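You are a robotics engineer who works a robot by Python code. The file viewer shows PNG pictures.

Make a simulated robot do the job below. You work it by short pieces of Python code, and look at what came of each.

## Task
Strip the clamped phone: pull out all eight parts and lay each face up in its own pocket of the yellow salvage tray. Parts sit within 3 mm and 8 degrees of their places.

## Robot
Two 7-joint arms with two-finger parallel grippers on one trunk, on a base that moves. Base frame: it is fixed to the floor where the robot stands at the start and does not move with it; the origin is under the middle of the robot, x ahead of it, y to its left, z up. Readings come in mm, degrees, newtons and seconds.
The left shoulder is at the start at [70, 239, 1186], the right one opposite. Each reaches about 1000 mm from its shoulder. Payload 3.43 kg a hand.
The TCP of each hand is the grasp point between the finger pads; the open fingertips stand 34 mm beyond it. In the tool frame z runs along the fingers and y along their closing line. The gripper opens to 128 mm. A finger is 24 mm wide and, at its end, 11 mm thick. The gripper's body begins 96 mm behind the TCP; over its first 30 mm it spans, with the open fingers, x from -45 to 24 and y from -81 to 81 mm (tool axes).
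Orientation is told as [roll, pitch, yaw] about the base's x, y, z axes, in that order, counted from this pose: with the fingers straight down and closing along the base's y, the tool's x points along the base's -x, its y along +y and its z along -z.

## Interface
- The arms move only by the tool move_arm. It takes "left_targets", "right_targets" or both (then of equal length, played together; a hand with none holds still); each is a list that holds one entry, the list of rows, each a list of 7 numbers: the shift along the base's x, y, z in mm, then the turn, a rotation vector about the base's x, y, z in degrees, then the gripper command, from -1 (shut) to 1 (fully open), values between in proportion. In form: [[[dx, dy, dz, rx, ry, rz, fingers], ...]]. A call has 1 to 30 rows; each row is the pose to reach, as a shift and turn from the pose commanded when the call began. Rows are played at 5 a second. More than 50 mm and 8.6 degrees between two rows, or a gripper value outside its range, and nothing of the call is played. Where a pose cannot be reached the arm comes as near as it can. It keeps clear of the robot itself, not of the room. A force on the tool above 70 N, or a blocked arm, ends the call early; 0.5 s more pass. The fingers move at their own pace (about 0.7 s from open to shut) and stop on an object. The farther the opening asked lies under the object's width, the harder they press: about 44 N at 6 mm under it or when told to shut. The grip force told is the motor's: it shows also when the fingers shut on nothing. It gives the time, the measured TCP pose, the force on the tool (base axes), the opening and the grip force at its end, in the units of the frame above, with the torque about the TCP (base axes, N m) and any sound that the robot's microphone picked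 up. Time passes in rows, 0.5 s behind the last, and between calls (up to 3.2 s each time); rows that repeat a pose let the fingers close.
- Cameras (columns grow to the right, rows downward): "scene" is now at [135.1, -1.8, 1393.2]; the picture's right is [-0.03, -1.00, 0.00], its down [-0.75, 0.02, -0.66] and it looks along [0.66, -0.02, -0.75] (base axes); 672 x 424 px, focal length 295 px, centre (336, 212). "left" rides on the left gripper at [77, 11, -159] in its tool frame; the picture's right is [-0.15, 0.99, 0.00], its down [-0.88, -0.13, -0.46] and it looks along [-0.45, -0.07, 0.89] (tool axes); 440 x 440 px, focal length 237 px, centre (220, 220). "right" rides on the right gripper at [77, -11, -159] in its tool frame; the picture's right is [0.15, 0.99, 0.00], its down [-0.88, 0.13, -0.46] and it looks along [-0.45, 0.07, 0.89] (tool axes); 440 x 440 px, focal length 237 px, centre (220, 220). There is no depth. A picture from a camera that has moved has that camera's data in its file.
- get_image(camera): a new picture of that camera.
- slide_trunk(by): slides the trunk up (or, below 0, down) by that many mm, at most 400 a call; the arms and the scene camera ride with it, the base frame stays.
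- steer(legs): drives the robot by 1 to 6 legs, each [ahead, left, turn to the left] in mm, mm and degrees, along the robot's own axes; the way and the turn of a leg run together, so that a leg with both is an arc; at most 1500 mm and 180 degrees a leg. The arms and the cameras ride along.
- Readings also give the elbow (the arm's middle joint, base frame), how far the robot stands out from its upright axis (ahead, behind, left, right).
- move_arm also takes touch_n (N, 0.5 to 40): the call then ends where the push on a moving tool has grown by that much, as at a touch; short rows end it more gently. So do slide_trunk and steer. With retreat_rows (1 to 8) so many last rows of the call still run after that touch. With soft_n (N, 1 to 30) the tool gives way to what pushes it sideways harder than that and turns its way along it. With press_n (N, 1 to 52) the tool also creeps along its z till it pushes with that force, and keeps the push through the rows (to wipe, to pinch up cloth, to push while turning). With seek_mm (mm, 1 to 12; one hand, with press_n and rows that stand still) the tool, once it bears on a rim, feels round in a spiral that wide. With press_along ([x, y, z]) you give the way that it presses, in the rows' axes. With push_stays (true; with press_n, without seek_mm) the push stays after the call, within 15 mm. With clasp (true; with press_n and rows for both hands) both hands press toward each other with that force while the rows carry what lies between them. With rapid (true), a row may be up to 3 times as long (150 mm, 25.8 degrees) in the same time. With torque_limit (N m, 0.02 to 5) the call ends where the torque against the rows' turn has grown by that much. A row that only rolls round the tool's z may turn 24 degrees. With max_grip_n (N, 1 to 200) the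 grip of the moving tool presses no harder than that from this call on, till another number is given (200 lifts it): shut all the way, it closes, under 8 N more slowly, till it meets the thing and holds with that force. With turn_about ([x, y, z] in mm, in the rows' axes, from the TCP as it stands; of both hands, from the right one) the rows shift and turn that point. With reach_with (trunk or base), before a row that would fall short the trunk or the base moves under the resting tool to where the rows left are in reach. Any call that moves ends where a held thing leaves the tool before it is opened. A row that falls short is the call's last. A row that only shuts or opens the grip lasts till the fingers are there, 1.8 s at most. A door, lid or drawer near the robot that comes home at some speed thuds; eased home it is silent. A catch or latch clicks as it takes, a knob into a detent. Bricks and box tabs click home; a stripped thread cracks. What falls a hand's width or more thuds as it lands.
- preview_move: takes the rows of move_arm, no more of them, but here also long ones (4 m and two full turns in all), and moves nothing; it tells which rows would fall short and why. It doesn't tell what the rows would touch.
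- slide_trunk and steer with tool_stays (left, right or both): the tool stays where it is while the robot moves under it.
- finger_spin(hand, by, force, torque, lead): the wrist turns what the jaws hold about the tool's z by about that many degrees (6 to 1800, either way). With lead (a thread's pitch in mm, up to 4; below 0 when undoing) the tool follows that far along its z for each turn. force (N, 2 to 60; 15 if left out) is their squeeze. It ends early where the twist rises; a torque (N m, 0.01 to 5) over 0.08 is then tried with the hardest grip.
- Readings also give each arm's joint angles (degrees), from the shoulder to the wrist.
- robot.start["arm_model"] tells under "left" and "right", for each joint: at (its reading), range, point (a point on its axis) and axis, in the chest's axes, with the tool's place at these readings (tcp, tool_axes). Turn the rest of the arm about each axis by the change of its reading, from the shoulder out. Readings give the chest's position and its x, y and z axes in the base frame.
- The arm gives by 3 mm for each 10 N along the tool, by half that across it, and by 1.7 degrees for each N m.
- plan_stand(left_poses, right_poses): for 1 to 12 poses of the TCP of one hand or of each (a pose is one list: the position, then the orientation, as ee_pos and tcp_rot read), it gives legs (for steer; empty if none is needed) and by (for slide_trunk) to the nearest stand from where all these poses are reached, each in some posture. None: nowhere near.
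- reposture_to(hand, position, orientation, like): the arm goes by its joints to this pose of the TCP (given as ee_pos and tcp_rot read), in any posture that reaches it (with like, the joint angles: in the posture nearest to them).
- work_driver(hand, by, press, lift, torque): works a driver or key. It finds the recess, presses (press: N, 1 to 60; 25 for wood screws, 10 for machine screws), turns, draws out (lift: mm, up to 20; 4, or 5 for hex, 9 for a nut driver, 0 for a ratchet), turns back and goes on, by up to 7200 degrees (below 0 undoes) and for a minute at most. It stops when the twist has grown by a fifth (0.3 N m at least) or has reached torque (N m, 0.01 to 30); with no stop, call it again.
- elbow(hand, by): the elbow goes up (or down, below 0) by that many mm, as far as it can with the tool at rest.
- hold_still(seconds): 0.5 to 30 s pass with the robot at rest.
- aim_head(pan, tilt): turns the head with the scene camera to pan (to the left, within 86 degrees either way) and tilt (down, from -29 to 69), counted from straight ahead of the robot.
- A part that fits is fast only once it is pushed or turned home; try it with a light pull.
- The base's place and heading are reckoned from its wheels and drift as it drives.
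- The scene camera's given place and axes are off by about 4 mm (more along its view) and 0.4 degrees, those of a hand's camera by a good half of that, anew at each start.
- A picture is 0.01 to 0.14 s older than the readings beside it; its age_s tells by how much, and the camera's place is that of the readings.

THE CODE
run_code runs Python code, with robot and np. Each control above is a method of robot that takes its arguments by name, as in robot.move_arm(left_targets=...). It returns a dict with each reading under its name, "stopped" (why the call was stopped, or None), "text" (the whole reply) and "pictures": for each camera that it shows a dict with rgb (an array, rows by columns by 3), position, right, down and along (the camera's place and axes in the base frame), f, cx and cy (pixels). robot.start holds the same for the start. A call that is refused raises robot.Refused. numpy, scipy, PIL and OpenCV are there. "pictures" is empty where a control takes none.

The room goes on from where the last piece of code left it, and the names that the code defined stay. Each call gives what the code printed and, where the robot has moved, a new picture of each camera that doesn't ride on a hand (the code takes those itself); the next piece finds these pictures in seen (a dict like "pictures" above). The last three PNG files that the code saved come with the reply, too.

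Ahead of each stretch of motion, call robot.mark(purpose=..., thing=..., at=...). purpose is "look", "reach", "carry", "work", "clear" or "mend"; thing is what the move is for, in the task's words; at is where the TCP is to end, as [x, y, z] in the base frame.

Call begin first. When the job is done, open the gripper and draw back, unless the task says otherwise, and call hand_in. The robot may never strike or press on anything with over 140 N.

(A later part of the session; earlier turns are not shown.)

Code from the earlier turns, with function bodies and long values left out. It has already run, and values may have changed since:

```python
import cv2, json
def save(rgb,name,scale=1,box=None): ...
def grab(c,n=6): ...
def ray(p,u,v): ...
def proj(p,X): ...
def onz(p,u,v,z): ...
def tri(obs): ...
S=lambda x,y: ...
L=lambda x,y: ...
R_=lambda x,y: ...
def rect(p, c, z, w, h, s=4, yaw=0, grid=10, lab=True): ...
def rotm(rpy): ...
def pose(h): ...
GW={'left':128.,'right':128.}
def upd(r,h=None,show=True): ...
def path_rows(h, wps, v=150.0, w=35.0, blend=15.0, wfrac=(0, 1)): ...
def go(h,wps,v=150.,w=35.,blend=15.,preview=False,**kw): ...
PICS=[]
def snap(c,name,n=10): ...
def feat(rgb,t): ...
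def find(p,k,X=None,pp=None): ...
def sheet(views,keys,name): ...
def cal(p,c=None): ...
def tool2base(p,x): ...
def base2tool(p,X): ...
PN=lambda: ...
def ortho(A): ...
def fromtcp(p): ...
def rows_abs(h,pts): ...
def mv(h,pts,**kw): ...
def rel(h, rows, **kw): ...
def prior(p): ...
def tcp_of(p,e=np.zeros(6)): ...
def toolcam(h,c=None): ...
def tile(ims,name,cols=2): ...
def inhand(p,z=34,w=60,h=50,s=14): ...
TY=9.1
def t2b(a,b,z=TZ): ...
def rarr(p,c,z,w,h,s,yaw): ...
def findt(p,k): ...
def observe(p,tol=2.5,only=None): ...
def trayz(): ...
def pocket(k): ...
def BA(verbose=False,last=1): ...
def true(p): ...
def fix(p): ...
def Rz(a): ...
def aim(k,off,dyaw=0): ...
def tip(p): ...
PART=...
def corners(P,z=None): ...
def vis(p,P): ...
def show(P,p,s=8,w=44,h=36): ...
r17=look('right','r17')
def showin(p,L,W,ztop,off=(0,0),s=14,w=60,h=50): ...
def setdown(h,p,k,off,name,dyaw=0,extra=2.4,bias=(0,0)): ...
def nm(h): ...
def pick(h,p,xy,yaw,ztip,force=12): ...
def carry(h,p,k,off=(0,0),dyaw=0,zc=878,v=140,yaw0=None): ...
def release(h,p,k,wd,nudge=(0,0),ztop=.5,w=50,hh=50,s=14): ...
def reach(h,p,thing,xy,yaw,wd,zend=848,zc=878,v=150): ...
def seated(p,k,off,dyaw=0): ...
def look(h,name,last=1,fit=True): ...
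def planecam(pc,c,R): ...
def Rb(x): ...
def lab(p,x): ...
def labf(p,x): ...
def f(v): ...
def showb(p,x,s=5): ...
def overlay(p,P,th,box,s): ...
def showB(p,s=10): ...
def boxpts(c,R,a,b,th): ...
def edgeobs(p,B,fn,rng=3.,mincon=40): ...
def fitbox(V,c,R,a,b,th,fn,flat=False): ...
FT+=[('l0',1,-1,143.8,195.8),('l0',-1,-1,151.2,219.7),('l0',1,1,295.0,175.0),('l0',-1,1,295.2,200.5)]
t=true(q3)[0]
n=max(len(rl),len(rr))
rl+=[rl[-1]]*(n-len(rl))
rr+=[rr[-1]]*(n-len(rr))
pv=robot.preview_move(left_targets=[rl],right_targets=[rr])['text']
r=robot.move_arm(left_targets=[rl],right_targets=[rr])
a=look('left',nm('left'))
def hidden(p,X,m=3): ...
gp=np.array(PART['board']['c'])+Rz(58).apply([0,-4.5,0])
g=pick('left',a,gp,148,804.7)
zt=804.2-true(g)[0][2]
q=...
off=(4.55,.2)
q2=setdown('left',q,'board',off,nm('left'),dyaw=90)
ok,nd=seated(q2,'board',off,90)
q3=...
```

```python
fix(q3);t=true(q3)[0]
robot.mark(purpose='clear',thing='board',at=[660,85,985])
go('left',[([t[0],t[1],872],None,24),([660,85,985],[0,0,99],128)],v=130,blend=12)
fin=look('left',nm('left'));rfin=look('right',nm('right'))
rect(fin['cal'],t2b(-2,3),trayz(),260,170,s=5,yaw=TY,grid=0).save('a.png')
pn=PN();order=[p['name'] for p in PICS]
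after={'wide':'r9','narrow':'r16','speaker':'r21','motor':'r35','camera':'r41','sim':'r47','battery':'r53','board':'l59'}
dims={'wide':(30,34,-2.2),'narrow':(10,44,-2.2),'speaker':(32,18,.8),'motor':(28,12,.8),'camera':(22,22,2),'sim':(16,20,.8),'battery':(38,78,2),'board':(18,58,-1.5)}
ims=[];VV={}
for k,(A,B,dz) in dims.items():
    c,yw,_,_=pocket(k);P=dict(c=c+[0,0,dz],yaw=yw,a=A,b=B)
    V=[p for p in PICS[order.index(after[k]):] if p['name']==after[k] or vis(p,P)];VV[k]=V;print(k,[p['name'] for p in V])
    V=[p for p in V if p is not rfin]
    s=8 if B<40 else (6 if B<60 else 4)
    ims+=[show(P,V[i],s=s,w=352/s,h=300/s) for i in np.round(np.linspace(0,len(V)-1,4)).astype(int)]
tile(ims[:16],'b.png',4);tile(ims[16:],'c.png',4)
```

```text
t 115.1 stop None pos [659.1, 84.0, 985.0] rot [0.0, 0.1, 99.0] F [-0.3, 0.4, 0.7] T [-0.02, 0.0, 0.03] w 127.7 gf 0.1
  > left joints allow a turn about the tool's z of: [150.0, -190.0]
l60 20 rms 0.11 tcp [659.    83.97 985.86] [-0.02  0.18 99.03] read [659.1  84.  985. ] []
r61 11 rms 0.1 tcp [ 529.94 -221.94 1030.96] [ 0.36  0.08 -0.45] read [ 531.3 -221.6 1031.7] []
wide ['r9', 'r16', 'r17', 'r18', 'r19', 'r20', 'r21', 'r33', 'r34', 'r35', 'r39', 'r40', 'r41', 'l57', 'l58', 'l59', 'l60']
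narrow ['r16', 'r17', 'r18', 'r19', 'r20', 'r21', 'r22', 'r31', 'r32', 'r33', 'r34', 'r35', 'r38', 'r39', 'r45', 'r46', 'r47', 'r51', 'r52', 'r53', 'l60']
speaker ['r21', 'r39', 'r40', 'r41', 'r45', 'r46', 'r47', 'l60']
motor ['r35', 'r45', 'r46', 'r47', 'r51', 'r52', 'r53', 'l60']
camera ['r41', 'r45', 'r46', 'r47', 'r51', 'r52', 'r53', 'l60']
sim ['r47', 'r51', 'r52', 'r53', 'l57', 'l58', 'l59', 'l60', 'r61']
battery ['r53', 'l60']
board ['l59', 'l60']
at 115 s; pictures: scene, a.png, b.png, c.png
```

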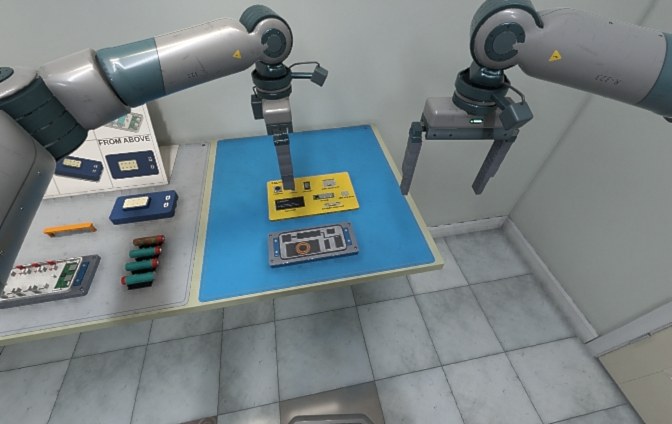

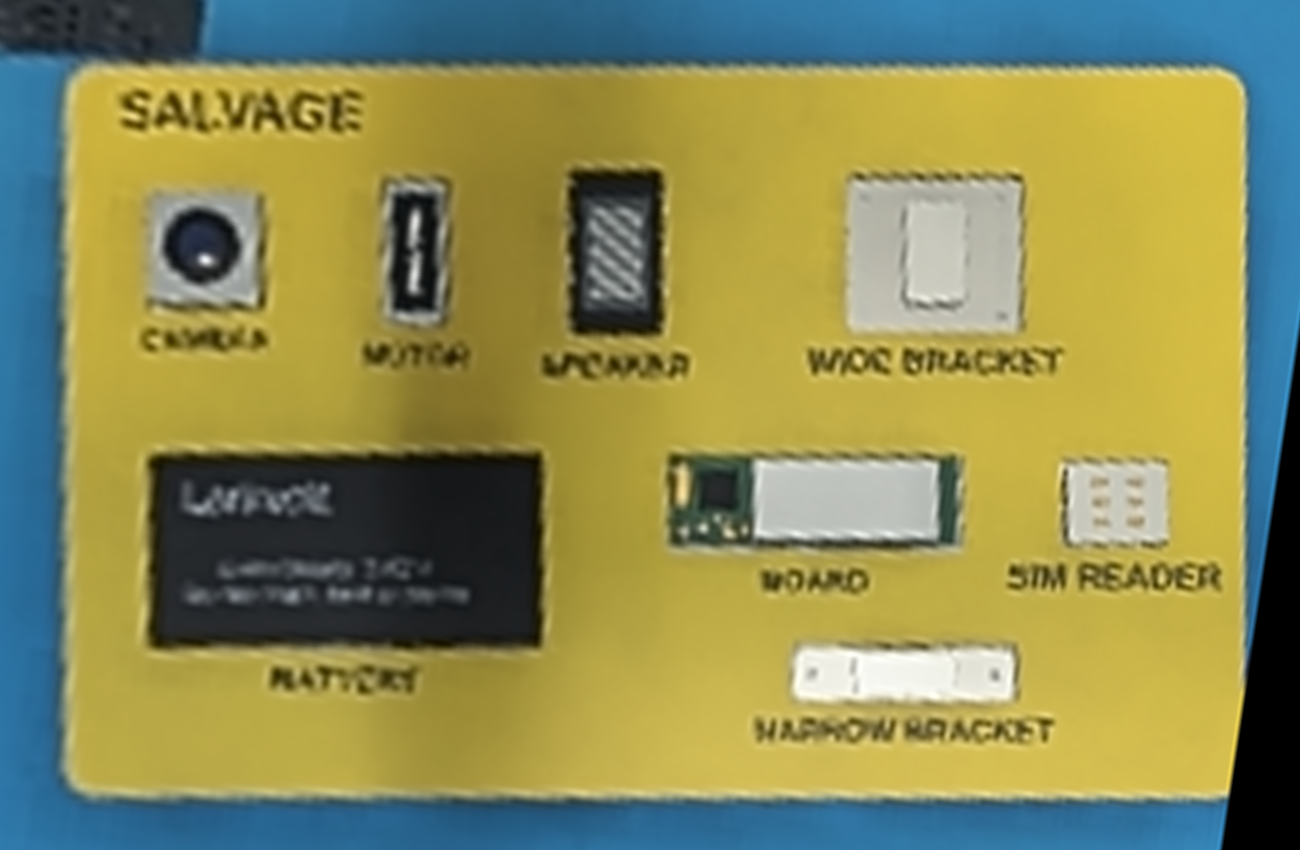

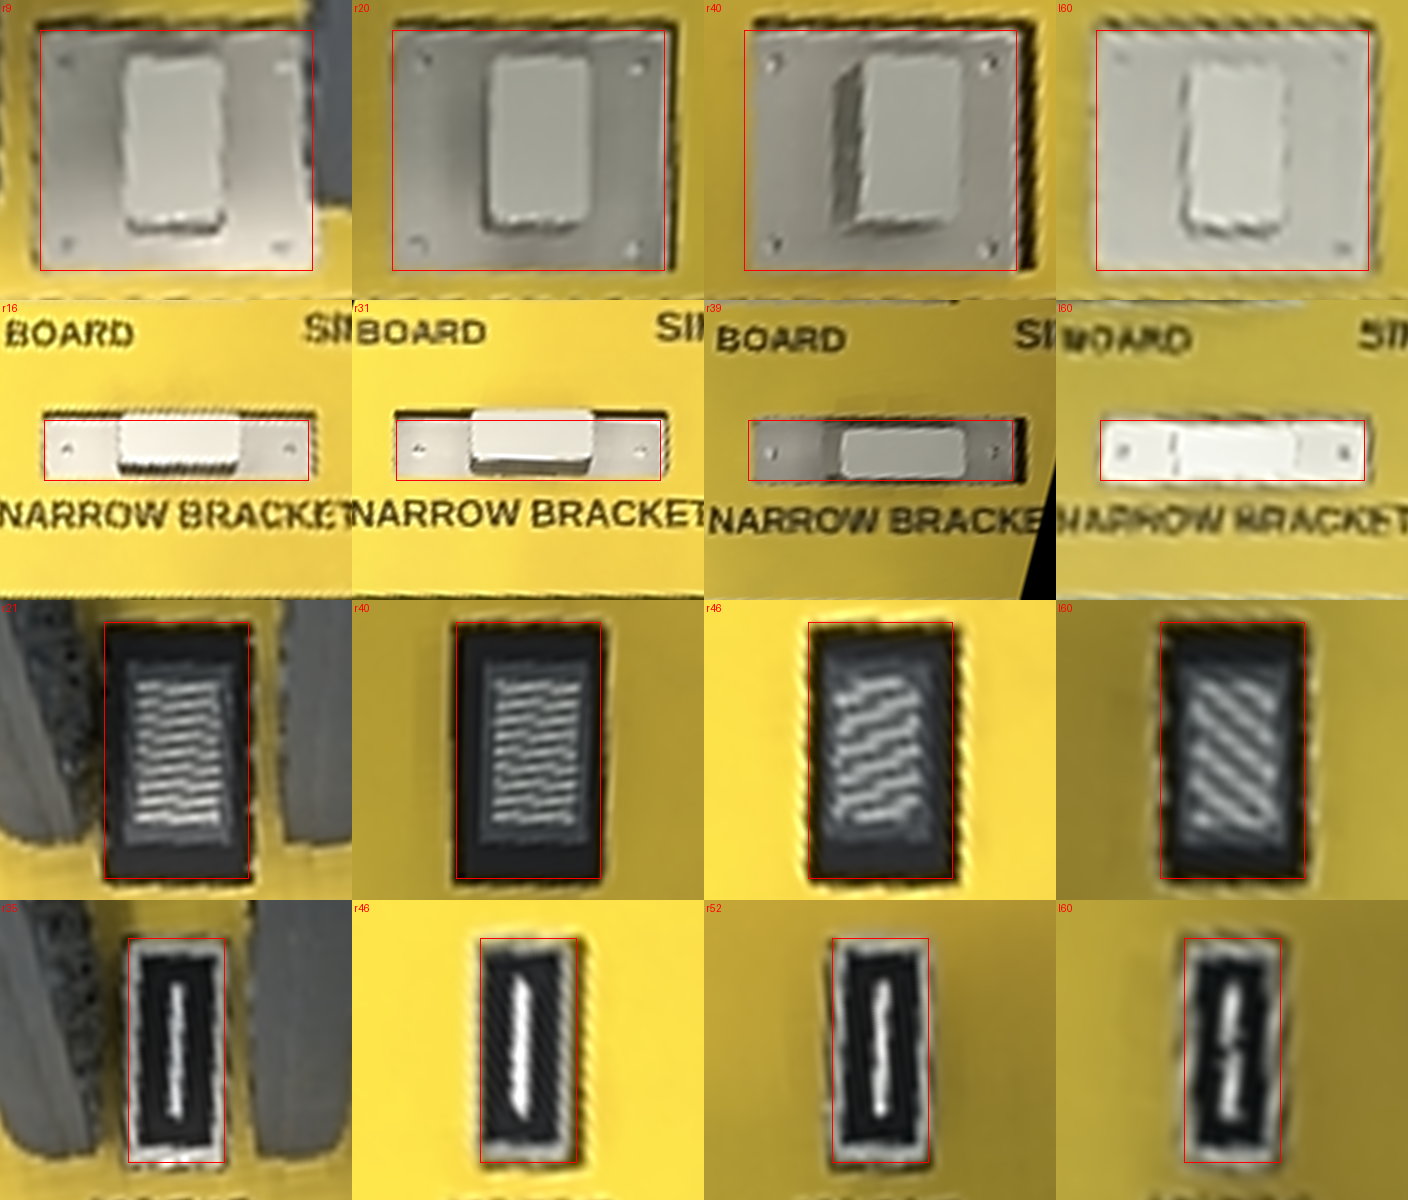

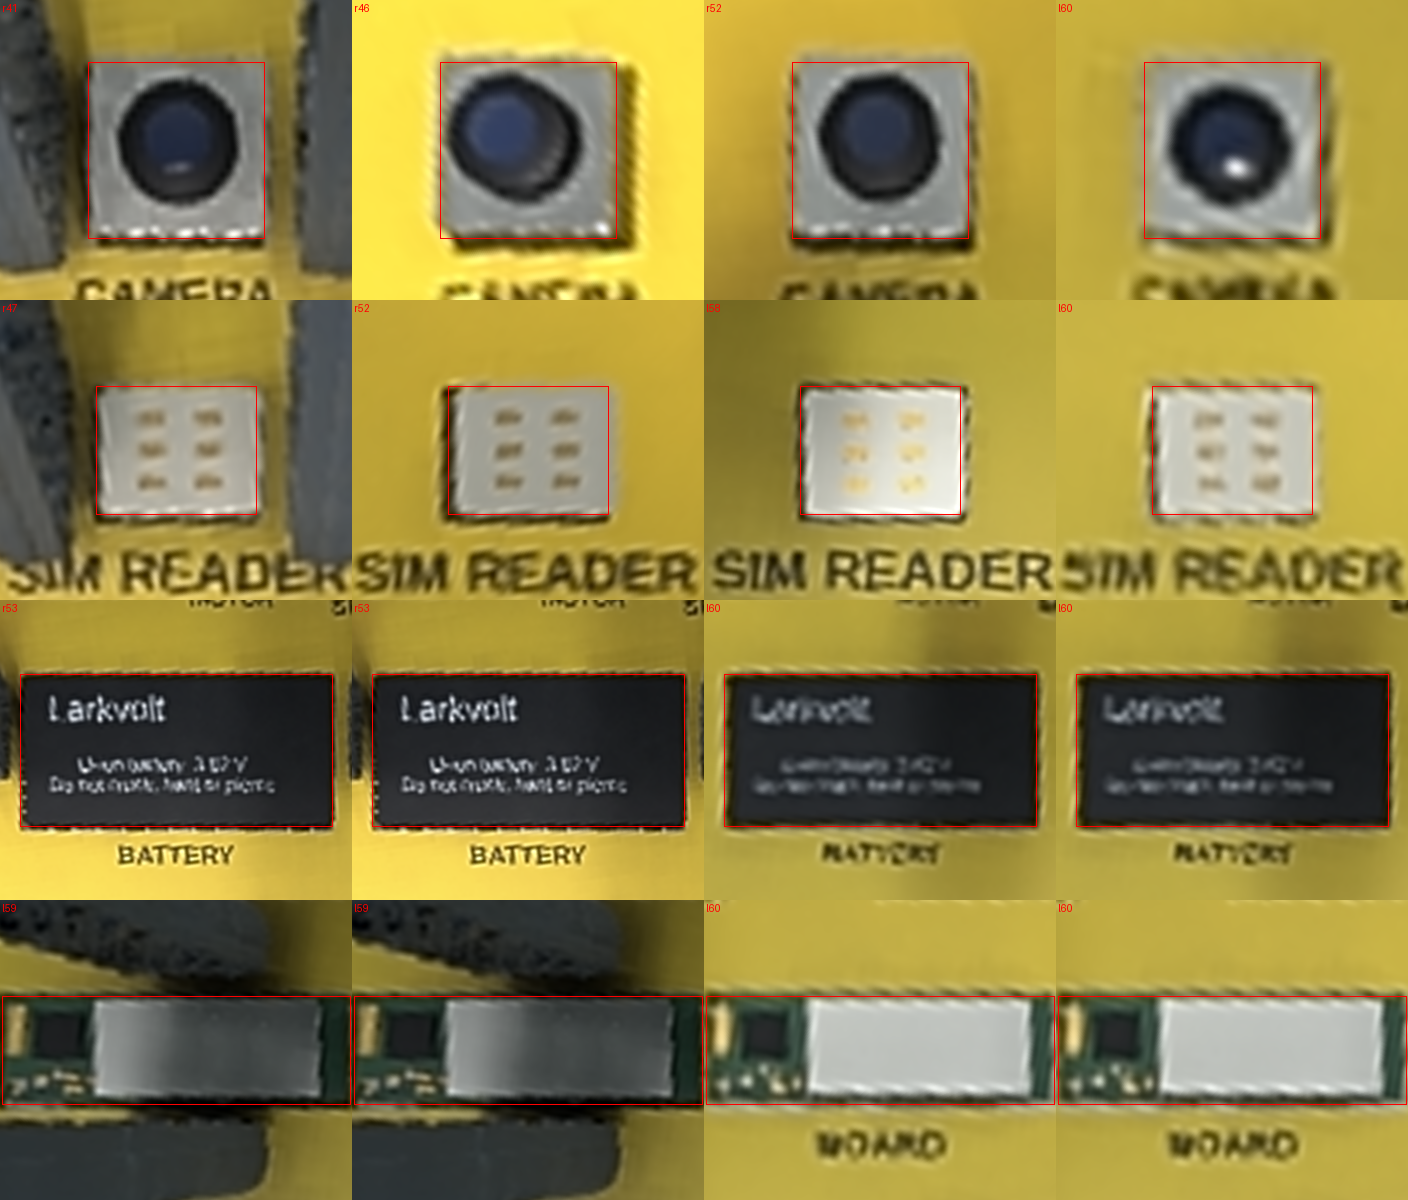

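Request:
hand_in()

```text
Handed in.
```

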